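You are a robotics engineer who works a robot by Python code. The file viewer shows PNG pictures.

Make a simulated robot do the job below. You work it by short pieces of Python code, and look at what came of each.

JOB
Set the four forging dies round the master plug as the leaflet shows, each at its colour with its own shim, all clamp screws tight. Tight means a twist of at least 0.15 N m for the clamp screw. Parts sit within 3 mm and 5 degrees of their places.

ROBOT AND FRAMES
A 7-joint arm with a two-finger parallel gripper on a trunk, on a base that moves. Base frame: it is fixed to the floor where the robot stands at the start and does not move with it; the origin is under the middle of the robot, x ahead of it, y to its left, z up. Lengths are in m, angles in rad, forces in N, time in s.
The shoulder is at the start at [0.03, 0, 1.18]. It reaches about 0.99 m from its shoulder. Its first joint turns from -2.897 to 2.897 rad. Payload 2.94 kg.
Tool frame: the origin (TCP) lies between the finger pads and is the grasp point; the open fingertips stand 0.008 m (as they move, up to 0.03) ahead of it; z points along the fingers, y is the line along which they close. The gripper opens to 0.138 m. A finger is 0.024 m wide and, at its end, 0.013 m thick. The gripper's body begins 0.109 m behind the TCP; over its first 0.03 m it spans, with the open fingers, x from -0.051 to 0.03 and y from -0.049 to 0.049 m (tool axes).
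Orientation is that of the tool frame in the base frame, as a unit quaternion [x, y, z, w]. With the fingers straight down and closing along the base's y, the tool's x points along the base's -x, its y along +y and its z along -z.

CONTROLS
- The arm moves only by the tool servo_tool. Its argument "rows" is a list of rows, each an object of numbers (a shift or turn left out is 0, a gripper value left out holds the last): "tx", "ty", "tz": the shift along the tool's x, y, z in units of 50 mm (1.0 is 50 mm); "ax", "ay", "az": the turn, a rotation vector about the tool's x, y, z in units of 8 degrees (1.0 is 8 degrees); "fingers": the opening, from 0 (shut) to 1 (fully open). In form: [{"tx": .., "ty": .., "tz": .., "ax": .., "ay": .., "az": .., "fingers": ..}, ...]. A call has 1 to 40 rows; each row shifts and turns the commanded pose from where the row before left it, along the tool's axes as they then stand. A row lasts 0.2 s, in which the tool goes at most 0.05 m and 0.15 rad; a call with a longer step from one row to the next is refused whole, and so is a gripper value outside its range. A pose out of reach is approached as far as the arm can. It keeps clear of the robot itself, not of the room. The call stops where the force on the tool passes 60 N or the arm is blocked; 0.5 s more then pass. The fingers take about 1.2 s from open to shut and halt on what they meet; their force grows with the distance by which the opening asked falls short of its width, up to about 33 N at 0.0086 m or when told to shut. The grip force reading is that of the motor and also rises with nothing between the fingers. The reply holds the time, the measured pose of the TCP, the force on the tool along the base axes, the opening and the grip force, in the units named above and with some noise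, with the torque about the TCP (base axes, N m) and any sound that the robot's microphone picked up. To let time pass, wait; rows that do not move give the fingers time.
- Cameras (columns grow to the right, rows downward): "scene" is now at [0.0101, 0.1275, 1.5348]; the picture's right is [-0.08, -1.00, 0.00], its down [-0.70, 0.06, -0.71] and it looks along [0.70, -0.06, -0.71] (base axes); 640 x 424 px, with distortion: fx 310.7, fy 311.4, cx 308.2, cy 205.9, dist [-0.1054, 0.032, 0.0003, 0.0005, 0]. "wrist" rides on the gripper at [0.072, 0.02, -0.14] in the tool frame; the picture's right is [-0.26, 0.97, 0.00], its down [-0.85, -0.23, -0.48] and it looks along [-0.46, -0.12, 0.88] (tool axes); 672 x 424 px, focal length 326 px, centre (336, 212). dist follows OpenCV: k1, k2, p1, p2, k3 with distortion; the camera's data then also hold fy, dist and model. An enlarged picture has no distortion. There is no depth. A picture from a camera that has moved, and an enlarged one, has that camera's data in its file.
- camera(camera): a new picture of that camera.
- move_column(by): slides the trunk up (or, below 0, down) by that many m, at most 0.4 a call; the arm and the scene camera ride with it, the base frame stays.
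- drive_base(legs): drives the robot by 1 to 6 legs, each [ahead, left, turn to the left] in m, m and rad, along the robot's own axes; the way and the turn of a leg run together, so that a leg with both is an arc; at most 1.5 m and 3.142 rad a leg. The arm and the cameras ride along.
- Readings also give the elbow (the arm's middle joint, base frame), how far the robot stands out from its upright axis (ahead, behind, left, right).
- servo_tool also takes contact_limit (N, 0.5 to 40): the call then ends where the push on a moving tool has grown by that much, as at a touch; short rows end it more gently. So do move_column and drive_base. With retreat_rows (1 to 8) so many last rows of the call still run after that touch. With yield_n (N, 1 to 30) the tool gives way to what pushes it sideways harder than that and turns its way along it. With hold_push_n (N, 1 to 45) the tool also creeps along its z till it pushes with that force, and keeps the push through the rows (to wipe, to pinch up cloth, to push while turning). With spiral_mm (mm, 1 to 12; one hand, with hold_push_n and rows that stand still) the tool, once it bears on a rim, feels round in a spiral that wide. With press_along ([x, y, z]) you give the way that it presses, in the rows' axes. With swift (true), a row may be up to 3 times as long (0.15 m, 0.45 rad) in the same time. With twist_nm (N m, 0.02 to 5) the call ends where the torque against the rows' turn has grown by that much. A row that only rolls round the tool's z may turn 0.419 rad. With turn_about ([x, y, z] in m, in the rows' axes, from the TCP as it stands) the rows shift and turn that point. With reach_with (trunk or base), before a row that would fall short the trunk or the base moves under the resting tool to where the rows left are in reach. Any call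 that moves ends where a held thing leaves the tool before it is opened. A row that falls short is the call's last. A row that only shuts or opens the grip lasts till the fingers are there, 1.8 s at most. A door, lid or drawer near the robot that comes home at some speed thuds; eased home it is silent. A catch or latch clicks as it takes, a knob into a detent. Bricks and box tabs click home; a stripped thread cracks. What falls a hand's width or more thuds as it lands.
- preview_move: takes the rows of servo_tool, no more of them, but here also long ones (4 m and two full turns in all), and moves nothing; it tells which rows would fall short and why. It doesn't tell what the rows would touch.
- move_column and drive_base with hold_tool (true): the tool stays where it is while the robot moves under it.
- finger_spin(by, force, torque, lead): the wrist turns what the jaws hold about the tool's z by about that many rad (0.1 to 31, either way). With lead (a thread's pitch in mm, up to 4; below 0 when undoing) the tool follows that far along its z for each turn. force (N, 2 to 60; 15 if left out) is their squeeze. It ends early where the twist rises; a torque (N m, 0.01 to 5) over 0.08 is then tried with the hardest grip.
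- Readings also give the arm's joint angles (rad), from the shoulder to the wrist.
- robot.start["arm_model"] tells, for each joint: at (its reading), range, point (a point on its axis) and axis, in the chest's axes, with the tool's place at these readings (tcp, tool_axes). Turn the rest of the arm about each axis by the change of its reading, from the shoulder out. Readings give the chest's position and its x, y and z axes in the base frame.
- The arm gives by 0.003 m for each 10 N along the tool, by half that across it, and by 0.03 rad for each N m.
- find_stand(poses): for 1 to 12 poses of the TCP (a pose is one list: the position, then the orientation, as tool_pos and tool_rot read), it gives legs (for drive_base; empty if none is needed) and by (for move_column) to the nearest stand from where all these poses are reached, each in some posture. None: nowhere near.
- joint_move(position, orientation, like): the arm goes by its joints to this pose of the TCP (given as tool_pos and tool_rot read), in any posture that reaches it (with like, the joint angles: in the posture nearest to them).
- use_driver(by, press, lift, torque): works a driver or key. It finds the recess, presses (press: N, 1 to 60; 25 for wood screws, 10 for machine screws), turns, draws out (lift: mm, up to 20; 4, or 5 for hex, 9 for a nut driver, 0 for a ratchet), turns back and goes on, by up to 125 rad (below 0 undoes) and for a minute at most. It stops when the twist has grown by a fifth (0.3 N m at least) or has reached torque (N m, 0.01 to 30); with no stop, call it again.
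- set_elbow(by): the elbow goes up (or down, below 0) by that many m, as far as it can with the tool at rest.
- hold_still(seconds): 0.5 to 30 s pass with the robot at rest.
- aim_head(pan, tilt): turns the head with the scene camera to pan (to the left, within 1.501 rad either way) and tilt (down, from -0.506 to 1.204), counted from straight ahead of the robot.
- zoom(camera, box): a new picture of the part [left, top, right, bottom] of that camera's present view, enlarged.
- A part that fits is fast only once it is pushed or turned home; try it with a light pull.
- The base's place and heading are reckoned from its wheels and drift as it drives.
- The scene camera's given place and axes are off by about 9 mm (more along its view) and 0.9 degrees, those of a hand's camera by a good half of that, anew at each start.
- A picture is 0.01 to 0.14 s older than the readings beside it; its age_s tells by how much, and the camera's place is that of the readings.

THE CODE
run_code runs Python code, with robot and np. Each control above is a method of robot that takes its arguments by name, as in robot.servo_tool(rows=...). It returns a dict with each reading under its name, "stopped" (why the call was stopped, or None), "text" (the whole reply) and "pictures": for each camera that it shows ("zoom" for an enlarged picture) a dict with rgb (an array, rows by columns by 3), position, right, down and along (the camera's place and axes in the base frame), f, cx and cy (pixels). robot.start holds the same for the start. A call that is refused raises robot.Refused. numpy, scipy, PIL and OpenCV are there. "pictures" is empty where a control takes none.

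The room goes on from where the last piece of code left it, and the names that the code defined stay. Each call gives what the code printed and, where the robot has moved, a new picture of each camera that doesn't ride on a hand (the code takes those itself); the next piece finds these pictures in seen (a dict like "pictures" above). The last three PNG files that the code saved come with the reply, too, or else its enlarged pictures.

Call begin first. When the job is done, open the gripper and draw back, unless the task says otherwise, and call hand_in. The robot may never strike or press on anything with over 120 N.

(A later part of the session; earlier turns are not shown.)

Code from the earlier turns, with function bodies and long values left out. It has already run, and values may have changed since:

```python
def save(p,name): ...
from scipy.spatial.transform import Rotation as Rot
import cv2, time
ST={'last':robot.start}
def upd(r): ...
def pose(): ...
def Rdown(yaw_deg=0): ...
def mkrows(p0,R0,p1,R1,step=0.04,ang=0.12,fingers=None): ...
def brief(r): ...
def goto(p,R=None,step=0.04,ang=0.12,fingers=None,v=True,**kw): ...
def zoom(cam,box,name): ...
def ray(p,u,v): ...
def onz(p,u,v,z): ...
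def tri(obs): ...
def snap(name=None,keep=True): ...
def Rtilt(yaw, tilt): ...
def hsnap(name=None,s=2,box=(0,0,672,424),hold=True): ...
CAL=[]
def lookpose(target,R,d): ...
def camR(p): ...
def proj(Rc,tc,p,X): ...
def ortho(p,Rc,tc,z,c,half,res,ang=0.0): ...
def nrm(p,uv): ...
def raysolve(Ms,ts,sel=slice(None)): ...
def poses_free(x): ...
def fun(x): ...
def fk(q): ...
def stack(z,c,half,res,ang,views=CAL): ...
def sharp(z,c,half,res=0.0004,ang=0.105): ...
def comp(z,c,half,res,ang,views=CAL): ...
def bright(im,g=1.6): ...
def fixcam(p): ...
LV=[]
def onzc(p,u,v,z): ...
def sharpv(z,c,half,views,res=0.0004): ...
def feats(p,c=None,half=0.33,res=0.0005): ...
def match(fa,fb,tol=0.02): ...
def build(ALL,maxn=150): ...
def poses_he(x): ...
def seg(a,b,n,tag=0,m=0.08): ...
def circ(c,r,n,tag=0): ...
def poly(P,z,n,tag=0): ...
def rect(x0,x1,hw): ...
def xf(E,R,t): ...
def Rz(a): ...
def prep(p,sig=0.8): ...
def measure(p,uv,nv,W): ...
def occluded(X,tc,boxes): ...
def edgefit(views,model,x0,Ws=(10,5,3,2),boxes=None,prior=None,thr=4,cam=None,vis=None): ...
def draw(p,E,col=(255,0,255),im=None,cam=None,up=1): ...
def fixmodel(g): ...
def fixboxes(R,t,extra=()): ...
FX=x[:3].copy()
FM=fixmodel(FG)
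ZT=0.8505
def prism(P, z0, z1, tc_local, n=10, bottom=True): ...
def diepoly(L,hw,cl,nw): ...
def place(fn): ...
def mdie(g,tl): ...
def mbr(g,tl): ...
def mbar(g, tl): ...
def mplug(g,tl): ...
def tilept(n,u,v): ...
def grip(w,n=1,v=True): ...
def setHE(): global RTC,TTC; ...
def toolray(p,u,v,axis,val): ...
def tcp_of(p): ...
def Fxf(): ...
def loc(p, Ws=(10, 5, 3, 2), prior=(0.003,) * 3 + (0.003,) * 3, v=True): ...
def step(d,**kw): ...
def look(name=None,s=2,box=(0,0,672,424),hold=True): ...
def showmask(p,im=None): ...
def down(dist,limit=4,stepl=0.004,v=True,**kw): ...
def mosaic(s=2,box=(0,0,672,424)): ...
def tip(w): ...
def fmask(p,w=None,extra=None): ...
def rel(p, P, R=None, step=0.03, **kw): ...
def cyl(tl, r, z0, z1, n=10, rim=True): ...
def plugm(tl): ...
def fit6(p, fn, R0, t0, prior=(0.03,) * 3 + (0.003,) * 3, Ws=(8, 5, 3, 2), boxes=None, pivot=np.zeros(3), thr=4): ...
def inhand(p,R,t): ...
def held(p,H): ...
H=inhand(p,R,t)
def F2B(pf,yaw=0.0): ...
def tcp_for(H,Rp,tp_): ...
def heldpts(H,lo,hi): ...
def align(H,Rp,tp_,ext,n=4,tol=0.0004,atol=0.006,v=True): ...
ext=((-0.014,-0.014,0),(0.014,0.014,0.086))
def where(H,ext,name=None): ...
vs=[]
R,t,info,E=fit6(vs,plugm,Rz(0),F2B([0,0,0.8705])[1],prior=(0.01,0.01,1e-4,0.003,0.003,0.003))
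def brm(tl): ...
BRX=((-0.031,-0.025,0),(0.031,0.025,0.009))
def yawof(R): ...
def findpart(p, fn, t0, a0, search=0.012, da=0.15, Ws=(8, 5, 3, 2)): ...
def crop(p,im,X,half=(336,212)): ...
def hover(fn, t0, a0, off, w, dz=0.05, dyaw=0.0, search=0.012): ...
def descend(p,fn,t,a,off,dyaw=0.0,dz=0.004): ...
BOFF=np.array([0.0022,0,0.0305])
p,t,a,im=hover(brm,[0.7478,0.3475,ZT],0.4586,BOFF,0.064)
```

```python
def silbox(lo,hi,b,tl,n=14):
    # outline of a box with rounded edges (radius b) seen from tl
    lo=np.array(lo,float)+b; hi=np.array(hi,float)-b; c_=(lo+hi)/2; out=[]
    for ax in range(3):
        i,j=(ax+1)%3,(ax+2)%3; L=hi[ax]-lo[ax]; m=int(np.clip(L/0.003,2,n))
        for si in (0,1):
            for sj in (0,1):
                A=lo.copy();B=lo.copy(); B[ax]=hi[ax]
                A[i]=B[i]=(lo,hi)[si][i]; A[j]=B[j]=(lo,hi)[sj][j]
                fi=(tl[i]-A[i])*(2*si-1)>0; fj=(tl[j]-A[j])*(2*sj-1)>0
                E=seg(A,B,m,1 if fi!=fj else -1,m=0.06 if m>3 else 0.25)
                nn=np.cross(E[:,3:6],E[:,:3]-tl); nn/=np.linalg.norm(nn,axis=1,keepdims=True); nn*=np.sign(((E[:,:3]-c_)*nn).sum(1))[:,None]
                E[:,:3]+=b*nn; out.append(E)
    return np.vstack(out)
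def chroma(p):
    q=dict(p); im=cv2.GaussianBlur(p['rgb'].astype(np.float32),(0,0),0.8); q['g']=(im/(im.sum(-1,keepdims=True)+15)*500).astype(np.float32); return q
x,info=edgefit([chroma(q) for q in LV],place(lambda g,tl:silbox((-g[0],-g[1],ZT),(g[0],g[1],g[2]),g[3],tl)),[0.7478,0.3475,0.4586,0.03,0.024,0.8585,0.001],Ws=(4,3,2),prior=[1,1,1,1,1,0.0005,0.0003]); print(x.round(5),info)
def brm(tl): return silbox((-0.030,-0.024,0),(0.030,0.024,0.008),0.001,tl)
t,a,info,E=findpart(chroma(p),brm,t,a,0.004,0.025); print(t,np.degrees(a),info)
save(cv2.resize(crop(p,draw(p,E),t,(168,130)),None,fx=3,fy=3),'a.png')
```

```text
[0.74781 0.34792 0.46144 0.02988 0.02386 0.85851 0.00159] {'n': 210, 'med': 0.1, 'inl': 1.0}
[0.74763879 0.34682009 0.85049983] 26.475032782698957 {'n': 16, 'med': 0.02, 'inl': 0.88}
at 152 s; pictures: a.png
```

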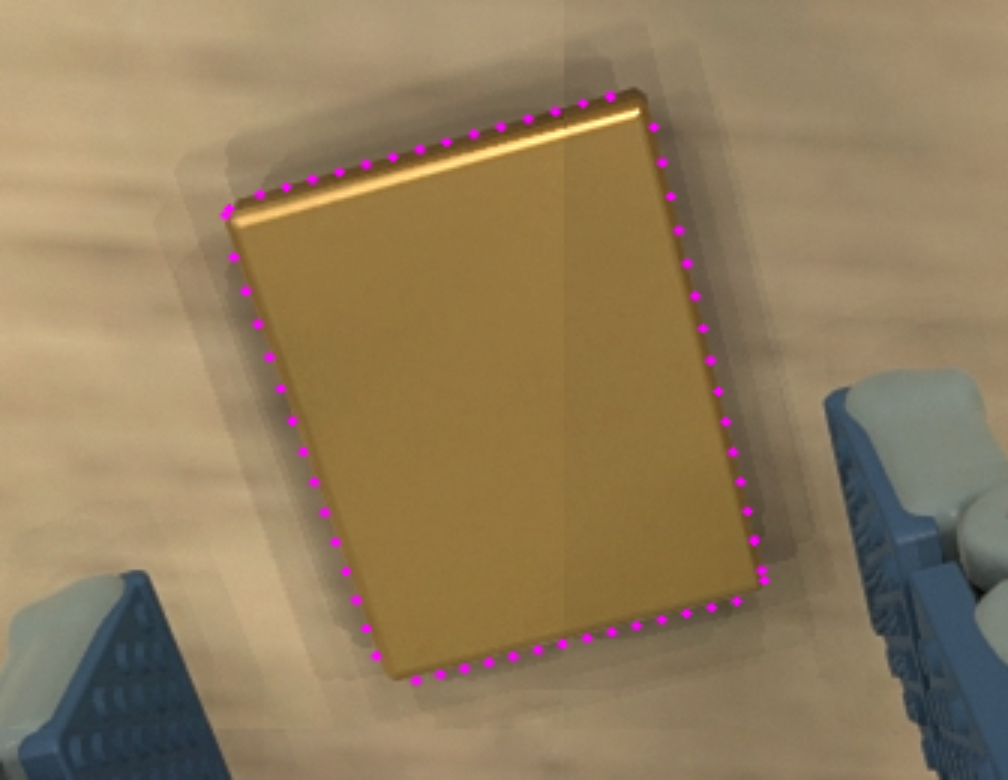

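```python
def brm(tl): return silbox((-0.02988,-0.02386,0),(0.02988,0.02386,0.008),0.0016,tl)
brm.chroma=True
_fit6=fit6
def fit6(p,fn,*a,**k):
    if getattr(fn,'chroma',False): p=[chroma(q) for q in p] if isinstance(p,list) else chroma(p)
    return _fit6(p,fn,*a,**k)
def findpart(p,fn,t0,a0,search=0.012,da=0.15,Ws=(8,5,3,3)):
    t0=np.array(t0,float); best=None
    if search>0:
        g=prep(chroma(p) if getattr(fn,'chroma',False) else p); G=np.sqrt((cv2.Sobel(g,cv2.CV_32F,1,0)**2+cv2.Sobel(g,cv2.CV_32F,0,1)**2).sum(-1)); G=cv2.GaussianBlur(np.minimum(G,120),(0,0),1.5); G[p['mask']==0]=np.median(G)*2
        E0=fn(Rz(a0).inv().apply(p['tc']-t0)); E0=E0[E0[:,6]>=0][:,:3]; M=p['Rc'].inv().as_matrix()
        gs=np.arange(-search,search+1e-9,0.001); D=np.array([(i,j,0) for i in gs for j in gs])
        for a in a0+np.arange(-da,da+1e-9,0.025):
            Y=(Rz(a).apply(E0)[None]+D[:,None]+t0-p['tc'])@M.T
            u=(p['f']*Y[...,0]/Y[...,2]+p['cx']-0.5).astype(np.float32); v=(p['f']*Y[...,1]/Y[...,2]+p['cy']-0.5).astype(np.float32)
            sc=cv2.remap(G,u,v,cv2.INTER_LINEAR).mean(1); k=np.argmax(sc)
            if best is None or sc[k]>best[0]: best=(sc[k],t0+D[k],a)
        t0,a0=best[1],best[2]; Ws=(6,4,3)
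    R,t,info,E=fit6(p,fn,Rz(a0),t0,prior=(1e-3,1e-3,0.2,0.01,0.01,1e-4),Ws=Ws)
    info['dz']=round((t[2]-t0[2])*1000,2); t[2]=t0[2]
    return t,yawof(R),info,E
t,a,info,E=findpart(p,brm,t,a,0.004,0.025); print(t,np.degrees(a),info)
p,t,a,im=descend(p,brm,t,a,BOFF); save(im,'a.png'); brief(ST['last'])
```

```text
[0.74737297 0.34684297 0.85049983] 26.512405501351733 {'n': 49, 'med': 0.05, 'inl': 1.0, 'dz': np.float64(-0.03)}
part [0.7496 0.3471 0.8505] 26.6 {'n': 37, 'med': 0.3, 'inl': 1.0, 'dz': np.float64(0.08)} tcp err [-0.9 -1.1  6.1]
t 156.1 pos [0.7486, 0.3495, 0.8807] rot [-0.228, 0.974, 0.001, 0.0] F [0.1, 0.2, 0.7] M [-0.05, 0.0, 0.0] open 0.0644 grip 0.1 stopped None
at 156 s; pictures: scene, a.png
```

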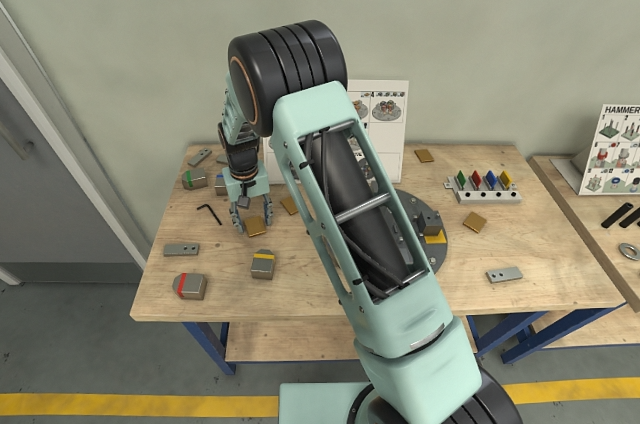

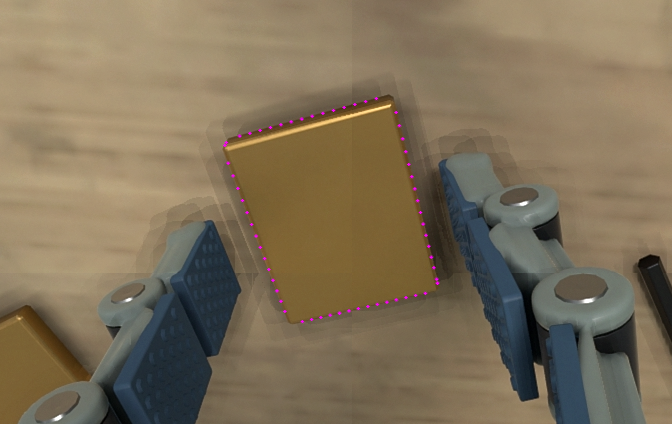

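```python
GB=(210,100,462,259)  # a box round the fingertips
def seehand(fn,H,prior=(0.02,0.03,0.03,0.003,0.001,0.003),Ws=(10,6,4,3),box=(224,110,448,251.33333),s=3,ext=None):
    p=look(s=s,box=box); R,t=held(p,H); R,t,info,E=fit6(p,fn,R,t,prior=prior,Ws=Ws); H=inhand(p,R,t)
    print('in hand mm',(H[1]*1000).round(2),'rv',(Rot.from_quat([0,1,0,0])*H[0]).as_rotvec().round(4),info)
    return H,showmask(p,draw(p,E))
def close(w):
    grip(w+0.005,v=False); return grip(0.0)
close(0.048)
p=look(); H=inhand(p,Rz(a),t); print(H[1])
H,im1=seehand(brm,H)
goto(pose()[0]+[0,0,0.06])
H,im2=seehand(brm,H); save(np.hstack([im1,im2]),'a.png')
```

```text
t 157.7 pos [0.7488, 0.3493, 0.8808] rot [-0.228, 0.974, 0.0, 0.001] F [0.3, -0.2, 0.8] M [0.02, 0.03, 0.02] open 0.0478 grip 32.0 stopped None
[ 0.00167348 -0.00239527  0.03030276]
in hand mm [ 2.52  0.17 29.81] rv [-0.007  -0.001  -0.0003] {'n': 38, 'med': 0.07, 'inl': 1.0}
t 159.5 pos [0.7472, 0.3504, 0.9416] rot [-0.228, 0.974, 0.0, 0.001] F [0.3, 0.2, -1.7] M [-0.01, 0.0, 0.01] open 0.0478 grip 32.7 stopped None
in hand mm [ 2.54  0.16 29.79] rv [-0.0073  0.0031 -0.0002] {'n': 40, 'med': 0.05, 'inl': 1.0}
at 160 s; pictures: scene, a.png
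```

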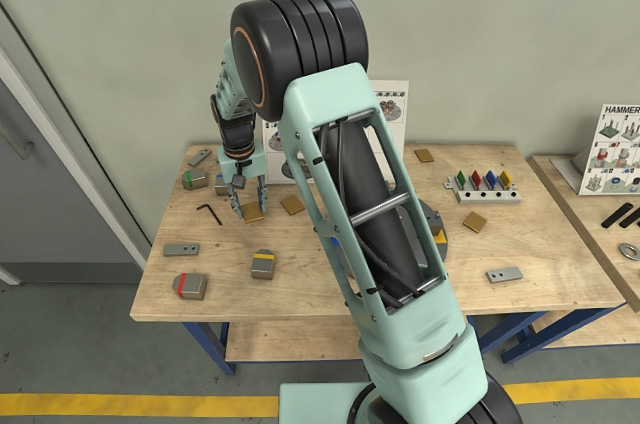

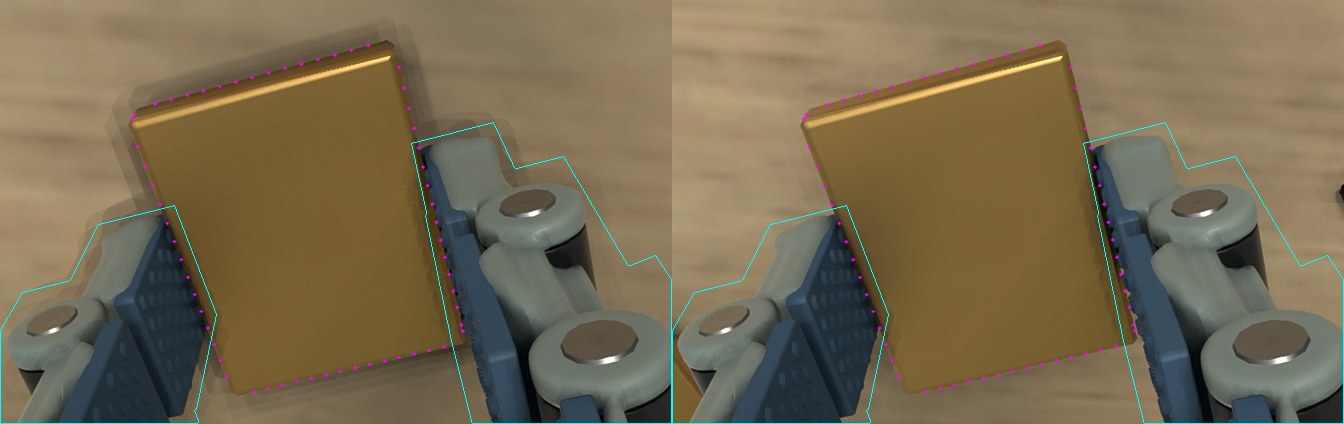

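```python
def four(fn):
    def m(x,p):
        R,t=Fxf(); return np.vstack([xf(fn(x,(R*Rz(k*np.pi/2)).inv().apply(p['tc']-t)),R*Rz(k*np.pi/2),t) for k in range(4)])
    return m
bx=fixboxes(*Fxf())
x,info=edgefit(CAL,four(lambda g,tl:silbox((g[0],-g[2],0.868),(g[1],g[2],g[3]),0.001,tl)),[0.0243,0.0293,0.012,0.8755],Ws=(3,2),boxes=lambda x:bx); print('ridge',x.round(5),info)
def posts(g,tl): return np.vstack([silbox((r-g[2],s*g[3]-g[4],0.869),(r+g[2],s*g[3]+g[4],g[5]),0.0012,tl) for r in g[:2] for s in (-1,1)])
x,info=edgefit(CAL,four(posts),[0.0414,0.0841,0.005,0.029,0.004,0.8885],Ws=(3,2),boxes=lambda x:bx); print('posts',x.round(5),info)
R,t=Fxf(); 
im=np.hstack([bright(comp(z,F2B([0.06,0,0])[1],0.04,0.00015,FX[2]),1.8) for z in (0.8745,0.8875)])
for o in (0,533):
    for r in (0.0295,0.091): v=int(round((0.1-r)/0.00015-0.5)); im[v,o:o+533:6]=(255,0,255)
    for l in (-0.025,0.025): u=int(round((0.04-l)/0.00015-0.5)); im[::6,o+u]=(255,0,255)
save(im,'a.png')
```

```text
ridge [0.02437 0.02868 0.01182 0.87605] {'n': 727, 'med': 0.46, 'inl': 0.77}
posts [0.04149 0.08454 0.0052  0.029   0.00421 0.88778] {'n': 1863, 'med': 0.39, 'inl': 0.81}
at 160 s; pictures: a.png
```

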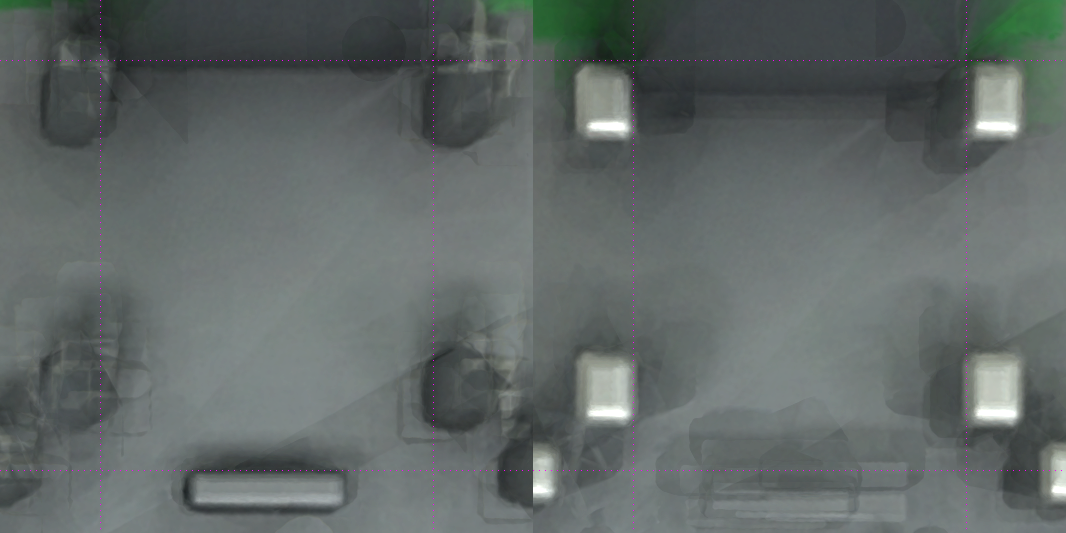

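```python
def station(k,r,z,flip=False,lat=0.0):
    a=k*np.pi/2; R,t=F2B(Rz(a).apply([r,lat,z]),a+(np.pi if flip else 0)); return R,t
def carry(H,Rp,tp_,zsafe=0.975):
    # lift the part to zsafe, go across, stop there
    c0,R0=pose(); P,R=tcp_for(H,Rp,np.r_[tp_[:2],zsafe])
    if c0[2]<P[2]-0.003: goto([c0[0],c0[1],P[2]],v=False)
    r=goto(P,R,v=False,step=0.03)
    if r['stopped'] or 'short' in r['text']: print(r['text'])
    return r
def lower(H,Rp,tp_,ext,limit=5):
    p=look(); fmask(p,extra=heldpts(H,*ext)); x,info=loc(p,v=False)
    assert info['inl']>0.7 and info['n']>50, info
    P,R=tcp_for(H,Rp,tp_); a,Ra=tcp_of(p)
    if np.hypot(*(P-a)[:2])>0.0015:
        rel(p,[P[0],P[1],a[2]],R); p=look(); fmask(p,extra=heldpts(H,*ext)); loc(p,v=False)
    return rel(p,P,R,contact_limit=limit)
def wherek(H,ext,k,name=None):
    p=look(); fmask(p,extra=heldpts(H,*ext)); x,info=loc(p,v=False); Rh,th=held(p,H); R,t=Fxf(); R=R*Rz(k*np.pi/2)
    print('part r,lat,z mm',(R.inv().apply(th-t)*1000).round(2).tolist(),'rv',(R.inv()*Rh).as_rotvec().round(4).tolist(),info,'F',ST['last'].get('mean force'),'M',ST['last']['moment'])
    if name: save(bright(p['rgb'],1.3),name)
    return p
np.set_printoptions(suppress=True)
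k=0
carry(H,*station(k,0.056,0.9)); lower(H,*station(k,0.056,0.894),BRX)
p=align(H,*station(k,0.0595,0.893),BRX,n=3,tol=0.0005)
save(showmask(p,draw(p,xf(FM,*Fxf()))),'a.png')
```

```text
err mm [-2.1  -0.45  2.15] rad [-0.0062  0.0026  0.0024] {'n': 141, 'med': 0.11, 'inl': 0.96} [-0.3  0.1  0.2]
err mm [-0.24  1.09 -0.41] rad [ 0.0035 -0.0043 -0.0064] {'n': 144, 'med': 0.1, 'inl': 0.92} [-1.2  0.6  1.2]
err mm [-0.28 -0.4   0.17] rad [0.0024 0.0039 0.0023] {'n': 154, 'med': 0.11, 'inl': 0.95} [-2.4 -0.7 -0.5]
at 171 s; pictures: scene, a.png
```

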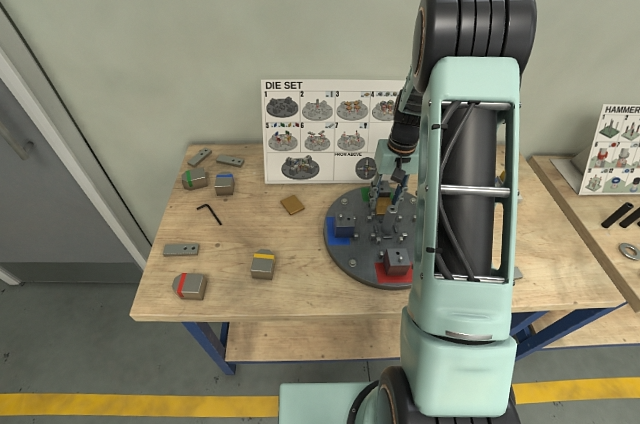

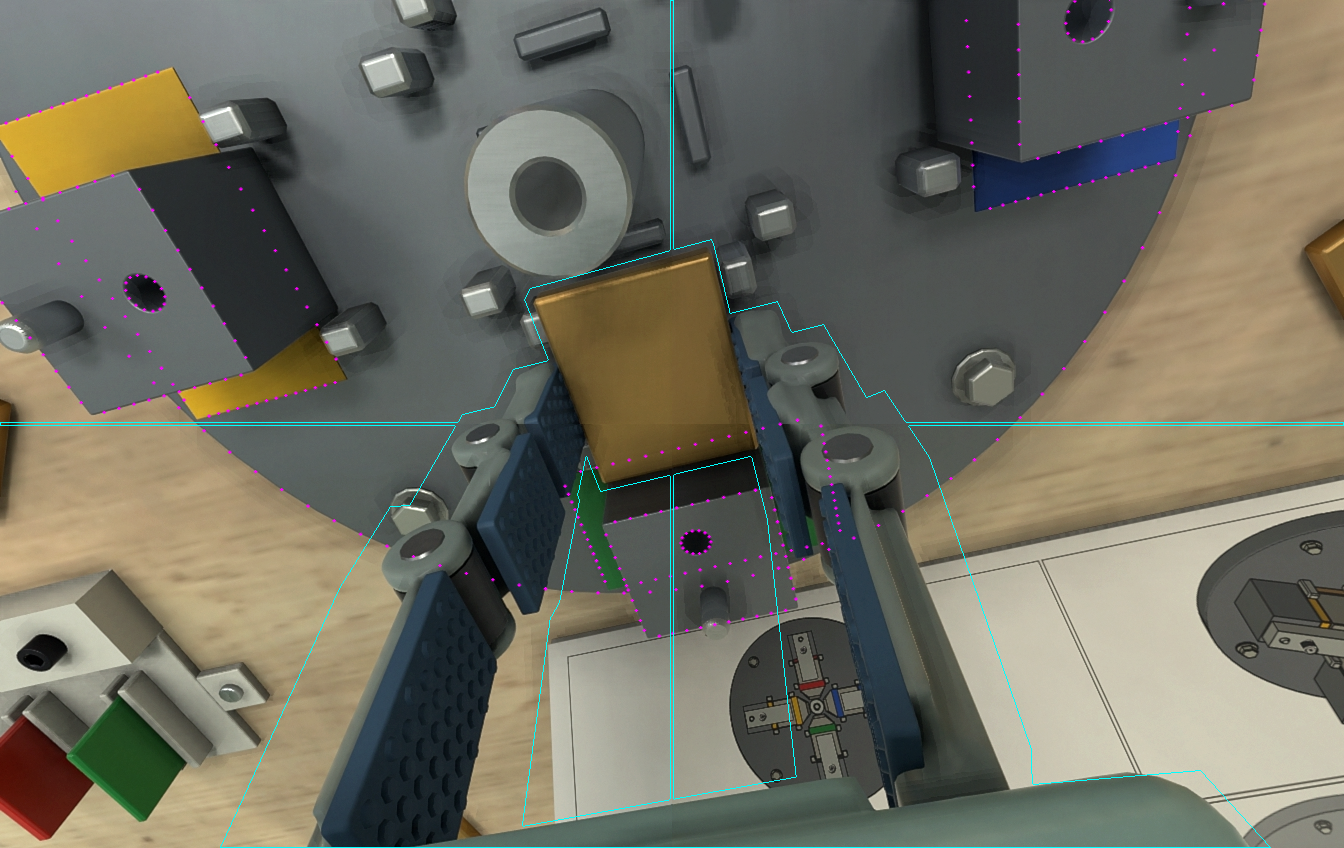

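```python
rel(p,*tcp_for(H,*station(k,0.0600,0.879)),contact_limit=4,step=0.004)
p=wherek(H,BRX,k)
rel(p,*tcp_for(H,*station(k,0.0600,0.868)),contact_limit=4,step=0.002)
p=wherek(H,BRX,k,'a.png')
```

```text
part r,lat,z mm [60.06, -0.4, 879.06] rv [-0.0051, -0.0042, 0.0024] {'n': 129, 'med': 0.1, 'inl': 0.97} F [-0.04, 0.28, -1.73] M [0.02, -0.03, -0.04]
STOP stopped in row 6: the force on the tool changed by as much as was asked; the commanded pose now lies on the row's line, as far along as the tool got
part r,lat,z mm [59.87, -0.34, 871.27] rv [0.0046, 0.0055, 0.0019] {'n': 127, 'med': 0.09, 'inl': 0.97} F [-0.01, 0.13, -2.15] M [0.02, -0.02, -0.02]
at 175 s; pictures: scene, a.png
```

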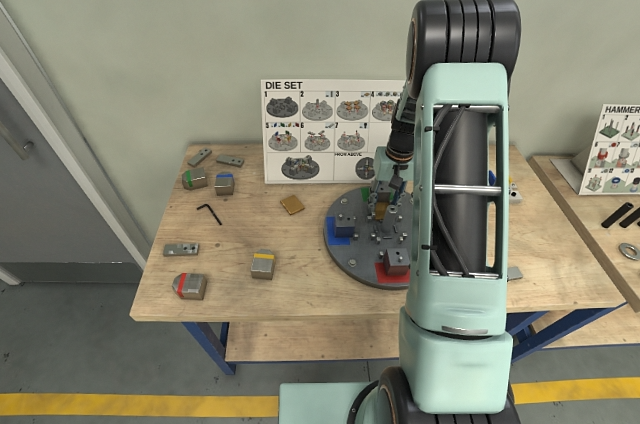

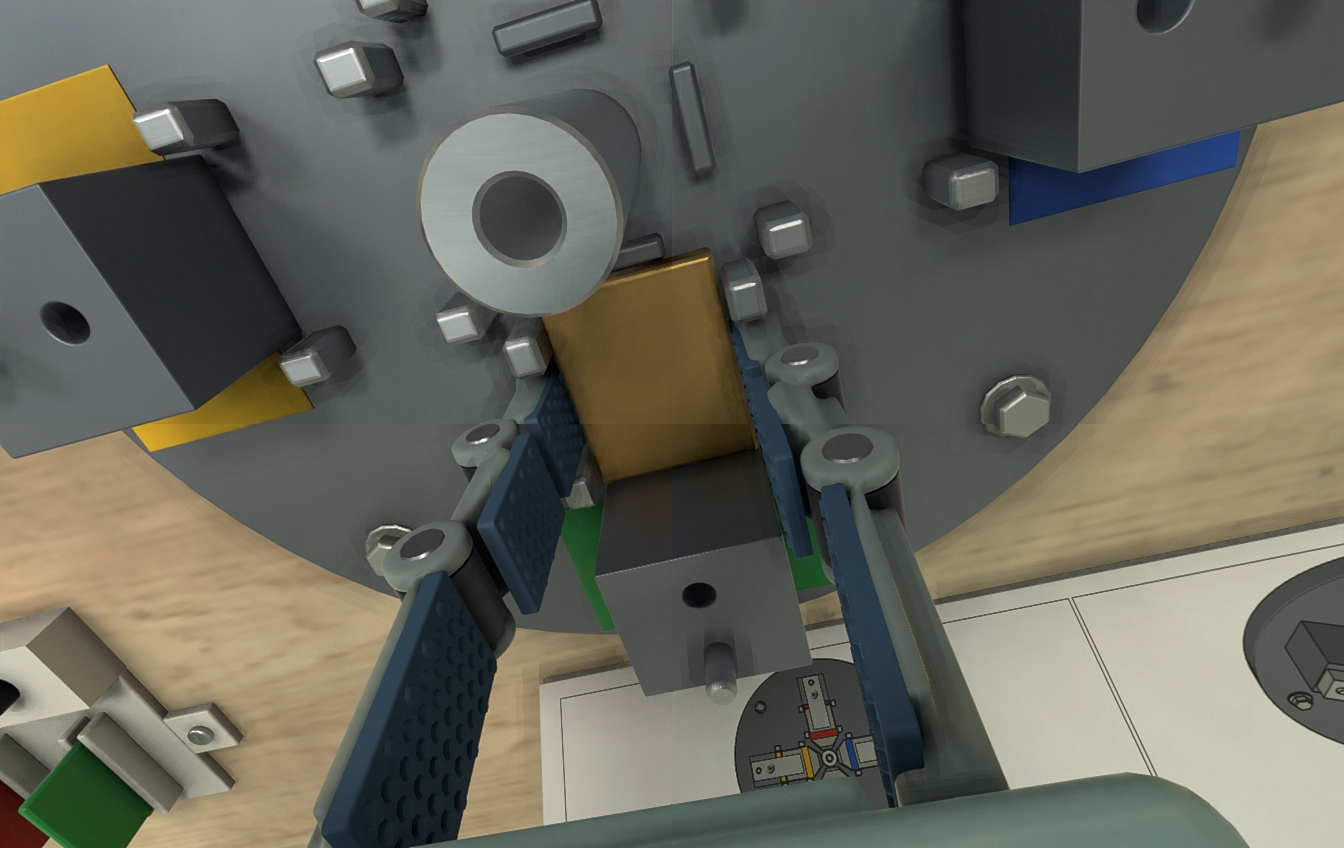

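```python
def release(w,up=0.09):
    grip(w,v=False); c0=pose()[0]; goto(c0+[0,0,0.03],step=0.01,v=False); return goto(c0+[0,0,up],v=False)
release(0.058,0.13)
cs=np.array([onzc(LV[3],u,v,0.858) for u,v in [(755,638),(840,626),(848,672),(767,685)]]); print(cs.round(4),np.linalg.norm(np.diff(cs,axis=0),axis=1))
c2=cs.mean(0); c2[2]=ZT; d=cs[1]-cs[2]+cs[0]-cs[3]; a2=np.arctan2(d[1],d[0]); d=cs[1]-cs[0]+cs[2]-cs[3]; print(np.degrees(a2),np.degrees(np.arctan2(d[1],d[0])))
```

```text
[[0.7967 0.2598 0.858 ]
 [0.8437 0.2937 0.858 ]
 [0.8726 0.2575 0.858 ]
 [0.8268 0.2218 0.858 ]] [0.05786551 0.04630631 0.0580702 ]
128.52634549948186 36.91535762758166
at 178 s; pictures: scene
```

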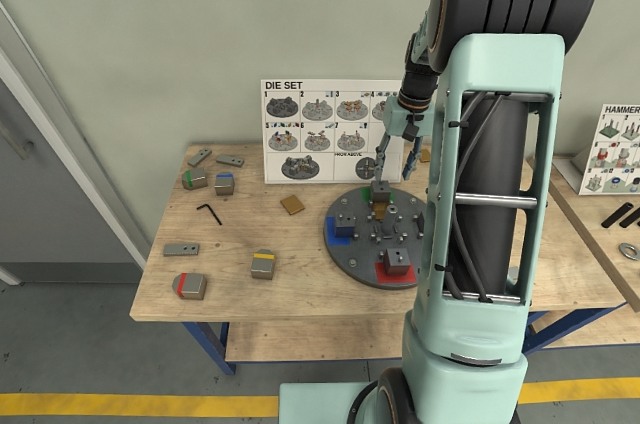

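```python
def pick(fn,t0,a0,off,w,wopen,dyaw=0.0,search=0.012,lift=0.06,dz=0.05):
    p,t,a,im0=hover(fn,t0,a0,off,wopen,dz=dz,dyaw=dyaw,search=search)
    return finishpick(p,fn,t,a,off,w,dyaw,lift,im0)
def finishpick(p,fn,t,a,off,w,dyaw=0.0,lift=0.06,im0=None):
    p,t,a,im1=descend(p,fn,t,a,off,dyaw)
    r=close(w); assert abs(r['opening']-w)<0.003, r['opening']
    p=look(s=1); H=inhand(p,Rz(a),t); H=(H[0],H[0].apply([0,0,0])+H[1]); 
    c_=H[0].apply(np.r_[off[:2],0])+H[1]; H=(H[0],H[1]-[0,c_[1],0])
    H,im2=seehand(fn,H)
    goto(pose()[0]+[0,0,lift],step=0.015)
    H,im3=seehand(fn,H); save(np.vstack([np.hstack([im1 if im0 is None else im0,im1]),np.hstack([im2,im3])]),'a.png'); return H
H=pick(brm,c2,np.radians(37),BOFF,0.048,0.064)
```

```text
part [0.8357 0.2557 0.8505] 37.92 {'n': 37, 'med': 0.15, 'inl': 1.0, 'dz': np.float64(-0.04)} moved [ 0.7 -2.5  0. ]
part [0.8362 0.2563 0.8505] 37.9 {'n': 48, 'med': 0.1, 'inl': 0.98, 'dz': np.float64(0.02)} tcp err [-1.3  0.6  4.7]
t 187.0 pos [0.8368, 0.258, 0.881] rot [-0.324, 0.946, 0.0, -0.001] F [-0.2, -1.1, 0.6] M [0.01, -0.02, 0.01] open 0.0481 grip 32.4 stopped None
in hand mm [ 1.8   0.22 30.23] rv [0.0023 0.002  0.0024] {'n': 38, 'med': 0.06, 'inl': 1.0}
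t 189.5 pos [0.8369, 0.2594, 0.9405] rot [-0.324, 0.946, 0.0, -0.001] F [-1.2, -0.8, -1.5] M [0.05, 0.0, 0.0] open 0.0481 grip 32.1 stopped None
in hand mm [ 1.79  0.18 30.29] rv [0.     0.0073 0.0016] {'n': 38, 'med': 0.04, 'inl': 1.0}
at 190 s; pictures: scene, a.png
```

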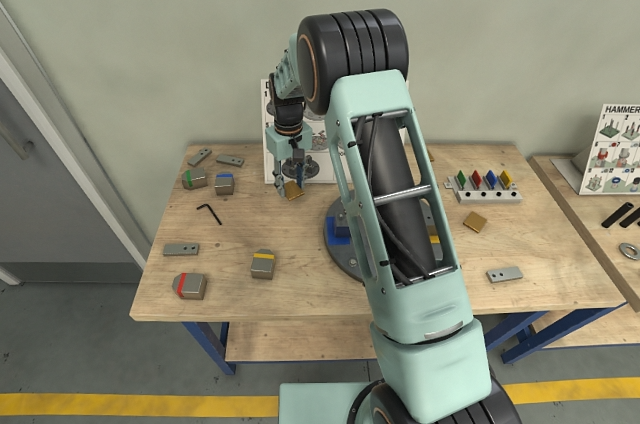

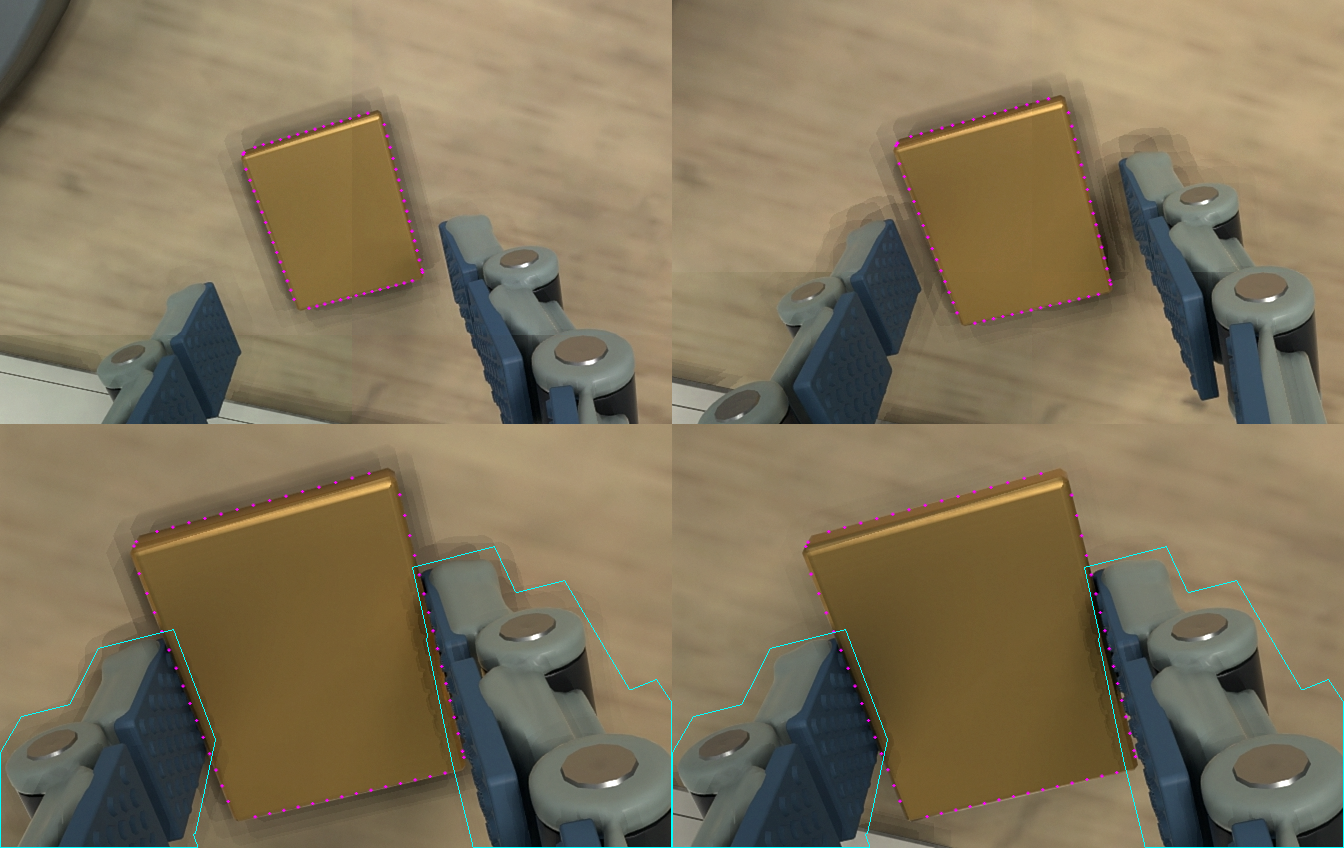

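```python
def align(H,Rp,tp_,ext,n=4,tol=0.0004,atol=0.012,v=True):
    P,R=tcp_for(H,Rp,tp_)
    for i in range(n+1):
        p=look(); fmask(p,extra=heldpts(H,*ext)); x,info=loc(p,v=False)
        Rh,th=held(p,H); e=th-tp_; ea=(Rh*Rp.inv()).as_rotvec()
        if v: print('err mm',(Rp.inv().apply(e)*1000).round(2),'rad',ea.round(4),info,(x[3:]*1000).round(1))
        assert info['inl']>0.6 and info['n']>40,'bad fit'
        if (np.hypot(*e[:2])<tol and abs(e[2])<0.0015 and np.linalg.norm(ea)<atol) or i==n: break
        if np.linalg.norm(ea)>atol*0.7: rel(p,P,R,contact_limit=6)
        else: rel(p,tcp_of(p)[0]-e,contact_limit=6)
    return p
def shift(p,H,tp_,**kw):  # move the held part to tp_ without turning
    return rel(p,tcp_of(p)[0]+tp_-held(p,H)[1],**kw)
def putplate(H,k,flip=False):
    carry(H,*station(k,0.056,0.9,flip)); lower(H,*station(k,0.056,0.894,flip),BRX)
    p=align(H,*station(k,0.0595,0.893,flip),BRX,n=3,tol=0.0006)
    shift(p,H,station(k,0.0600,0.879)[1],contact_limit=4,step=0.004)
    p=wherek(H,BRX,k)
    shift(p,H,station(k,0.0600,0.868)[1],contact_limit=4,step=0.002)
    return wherek(H,BRX,k,'a.png')
p=putplate(H,1)
```

```text
err mm [-4.    0.54  1.88] rad [0.0079 0.0014 0.0055] {'n': 143, 'med': 0.07, 'inl': 0.97} [-1.1 -0.7 -0.2]
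err mm [ 0.09  0.24 -0.99] rad [-0.0046 -0.0003 -0.0031] {'n': 141, 'med': 0.12, 'inl': 0.92} [-1.1  0.6  0.8]
part r,lat,z mm [58.68, -0.31, 878.82] rv [0.0019, 0.0051, -0.0026] {'n': 129, 'med': 0.09, 'inl': 0.95} F [-0.03, 0.09, -1.76] M [-0.01, -0.04, 0.01]
STOP stopped in row 6: the force on the tool changed by as much as was asked; the commanded pose now lies on the row's line, as far along as the tool got
part r,lat,z mm [60.15, -0.4, 870.95] rv [0.0012, 0.0049, -0.0026] {'n': 128, 'med': 0.07, 'inl': 0.95} F [-0.61, 0.22, -2.48] M [0.01, 0.04, 0.01]
at 204 s; pictures: scene, a.png
```

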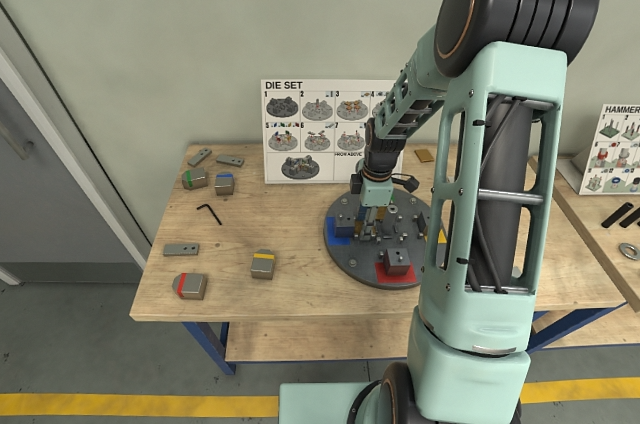

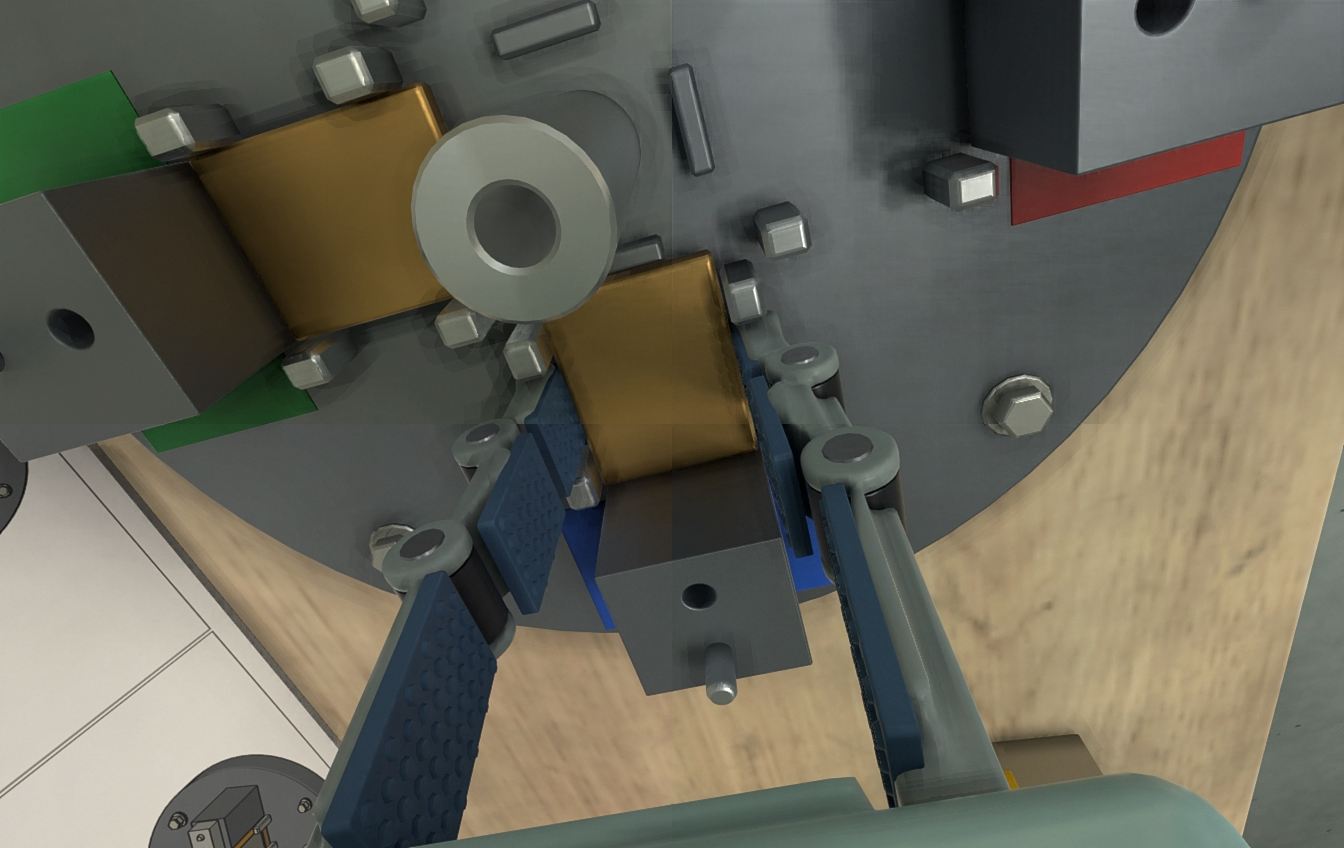

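```python
release(0.058,0.13)
cs=np.array([onzc(CAL[5],u,v,0.858) for u,v in [(163,508),(228,548),(182,637),(117,593)]]); print(cs.round(4),np.linalg.norm(np.diff(cs,axis=0),axis=1))
c4=cs.mean(0); c4[2]=ZT; d=cs[2]-cs[1]+cs[3]-cs[0]; a4=np.arctan2(d[1],d[0]); print(np.degrees(a4))
H=pick(brm,c4,a4,BOFF,0.048,0.064); print(ST['last']['joint angles'])
```

```text
[[ 0.791  -0.2645  0.858 ]
 [ 0.8168 -0.2291  0.858 ]
 [ 0.8646 -0.2661  0.858 ]
 [ 0.8363 -0.3021  0.858 ]] [0.04383646 0.0604189  0.04576865]
-38.682529432780676
part [ 0.8265 -0.267   0.8505] -38.26 {'n': 43, 'med': 0.15, 'inl': 0.86, 'dz': np.float64(0.01)} moved [-0.7 -1.5  0. ]
part [ 0.8264 -0.2678  0.8505] -38.16 {'n': 50, 'med': 0.15, 'inl': 0.78, 'dz': np.float64(0.06)} tcp err [0.3 0.8 4.8]
t 217.7 pos [0.8303, -0.2696, 0.8804] rot [0.326, 0.945, -0.001, 0.0] F [0.5, -0.1, 0.3] M [0.0, 0.02, 0.01] open 0.0478 grip 32.4 stopped None
in hand mm [ 3.72  0.41 29.44] rv [-0.0086  0.0132 -0.0066] {'n': 37, 'med': 0.07, 'inl': 1.0}
t 219.9 pos [0.8301, -0.2686, 0.9415] rot [0.326, 0.945, -0.001, -0.001] F [-0.1, 0.6, -2.4] M [-0.02, -0.01, -0.01] open 0.0478 grip 31.9 stopped None
in hand mm [ 3.42  0.16 30.17] rv [-0.0104  0.0039 -0.005 ] {'n': 40, 'med': 0.06, 'inl': 1.0}
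[0.417, 0.944, -0.36, 1.218, 0.335, 1.037, -0.035]
at 220 s; pictures: scene, a.png
```

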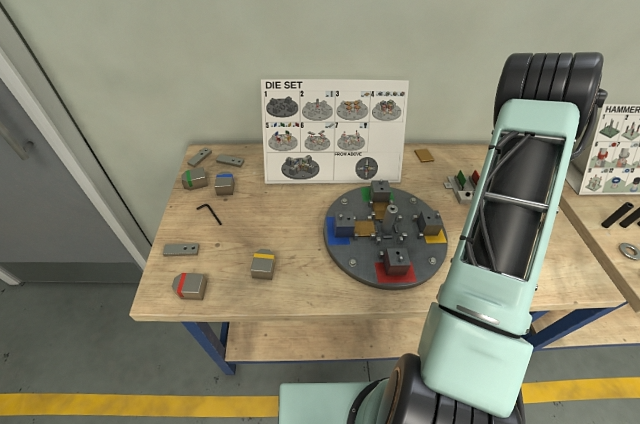

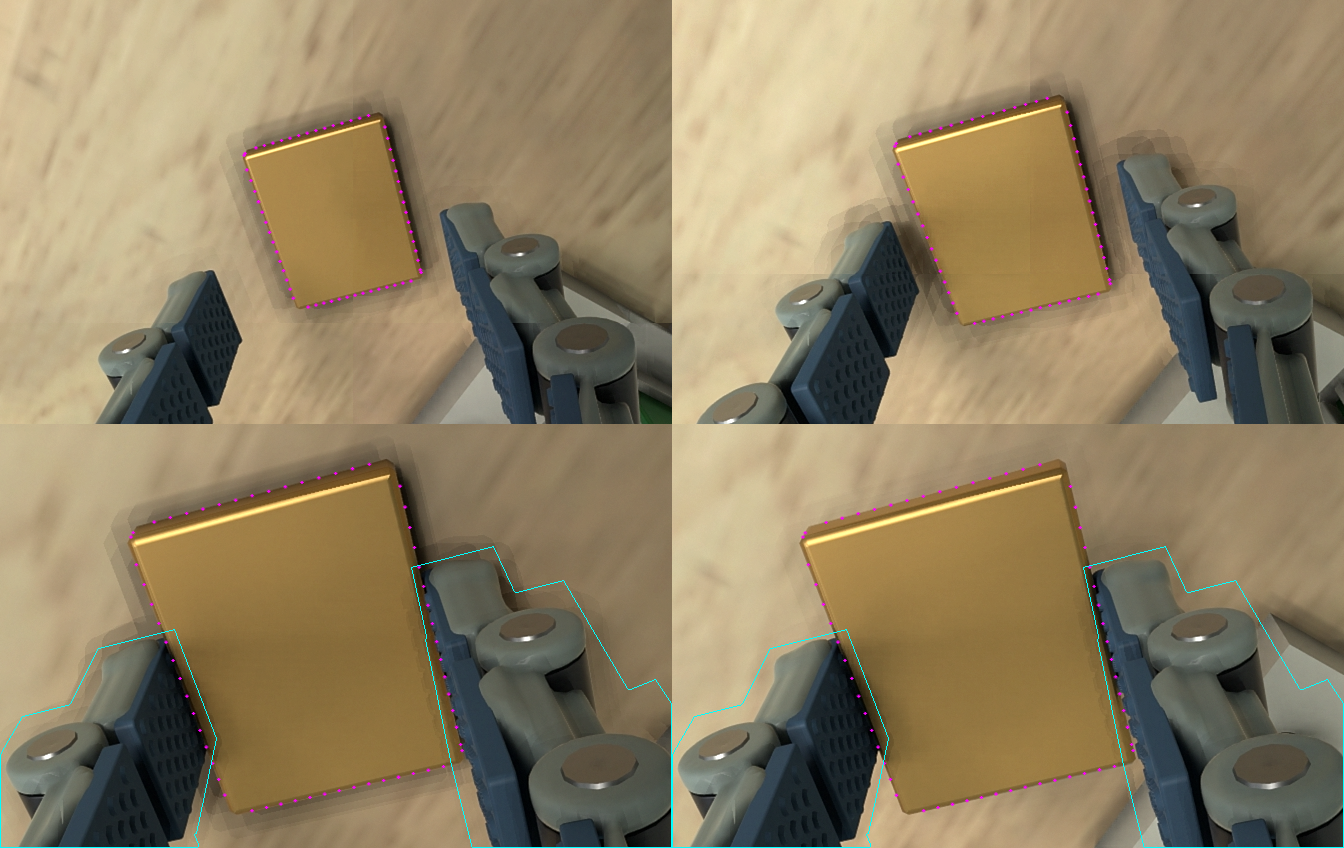

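```python
p=putplate(H,3)
```

```text
err mm [-4.44  0.46  1.23] rad [ 0.0002 -0.0034 -0.0014] {'n': 141, 'med': 0.11, 'inl': 0.96} [ 1.2 -0.2  0.4]
err mm [ 0.15  0.52 -0.66] rad [-0.     -0.0037 -0.0015] {'n': 136, 'med': 0.14, 'inl': 0.95} [-0.8  1.3  1.4]
part r,lat,z mm [59.59, -0.29, 879.6] rv [0.0028, -0.0008, -0.0016] {'n': 122, 'med': 0.13, 'inl': 0.94} F [0.2, -0.12, -2.33] M [-0.01, 0.01, 0.0]
STOP stopped in row 6: the force on the tool changed by as much as was asked; the commanded pose now lies on the row's line, as far along as the tool got
part r,lat,z mm [60.48, -0.21, 871.0] rv [0.0014, 0.0032, 0.0003] {'n': 103, 'med': 0.12, 'inl': 0.96} F [-0.45, 0.52, -1.47] M [0.08, 0.05, -0.01]
at 235 s; pictures: scene, a.png
```

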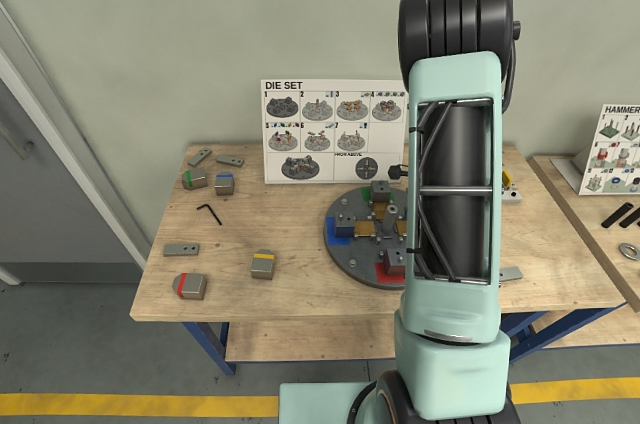

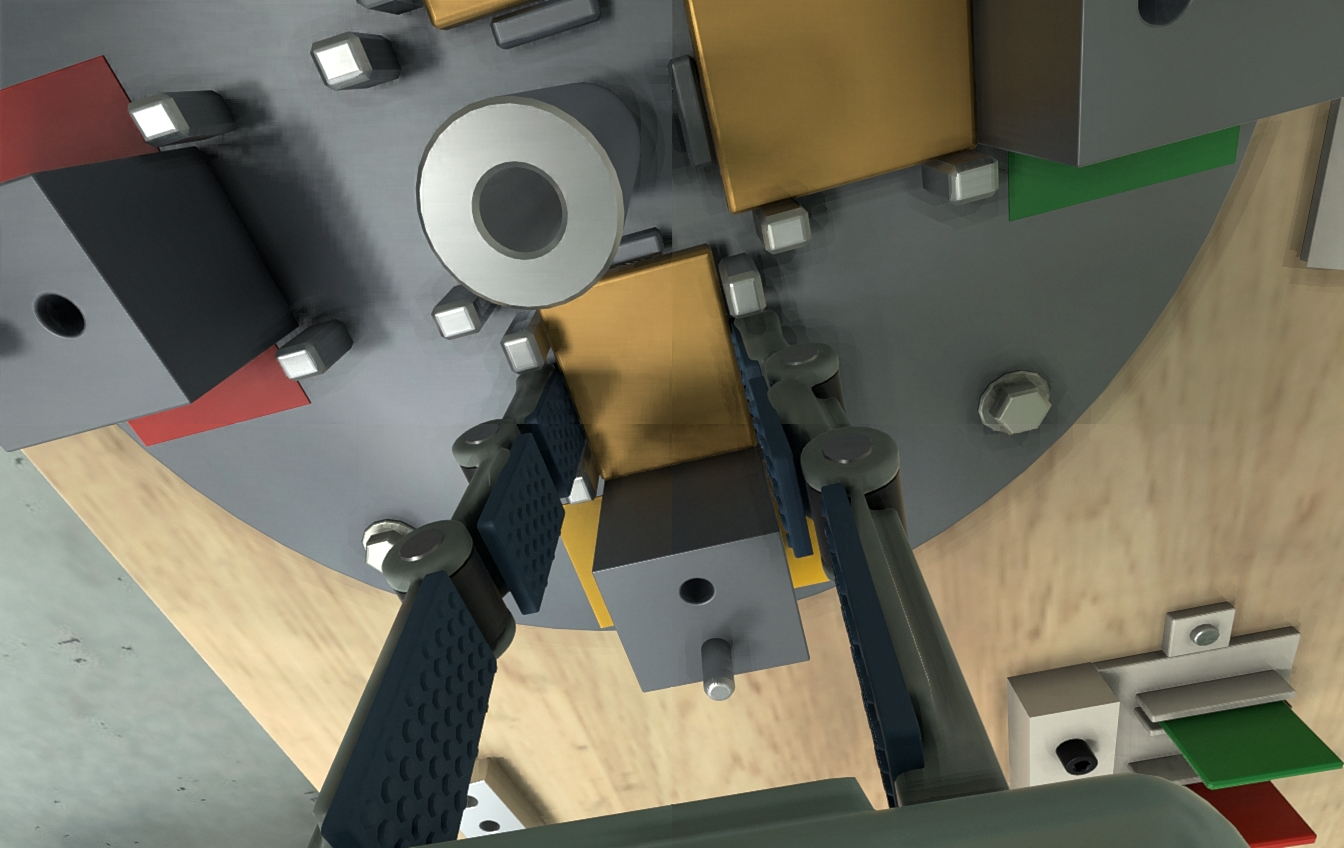

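```python
release(0.058,0.14)
R=Rtilt(-15,10); r=goto([0.84,-0.17,1.05],R,fingers=1); RV=[look('a.png')]
R=Rtilt(-25,0); r=goto([0.84,-0.27,1.02],R); RV.append(look('b.png'))
```

```text
t 239.9 pos [0.8407, -0.168, 1.0475] rot [0.128, 0.988, -0.008, 0.083] F [-0.4, 0.4, -0.4] M [-0.03, 0.01, 0.02] open 0.1379 grip 0.0 stopped None
t 241.4 pos [0.8392, -0.2711, 1.0199] rot [0.216, 0.976, 0.001, -0.001] F [-0.2, -0.1, -0.1] M [-0.06, 0.01, 0.0] open 0.1379 grip 0.1 stopped None
at 242 s; pictures: scene, a.png, b.png
```

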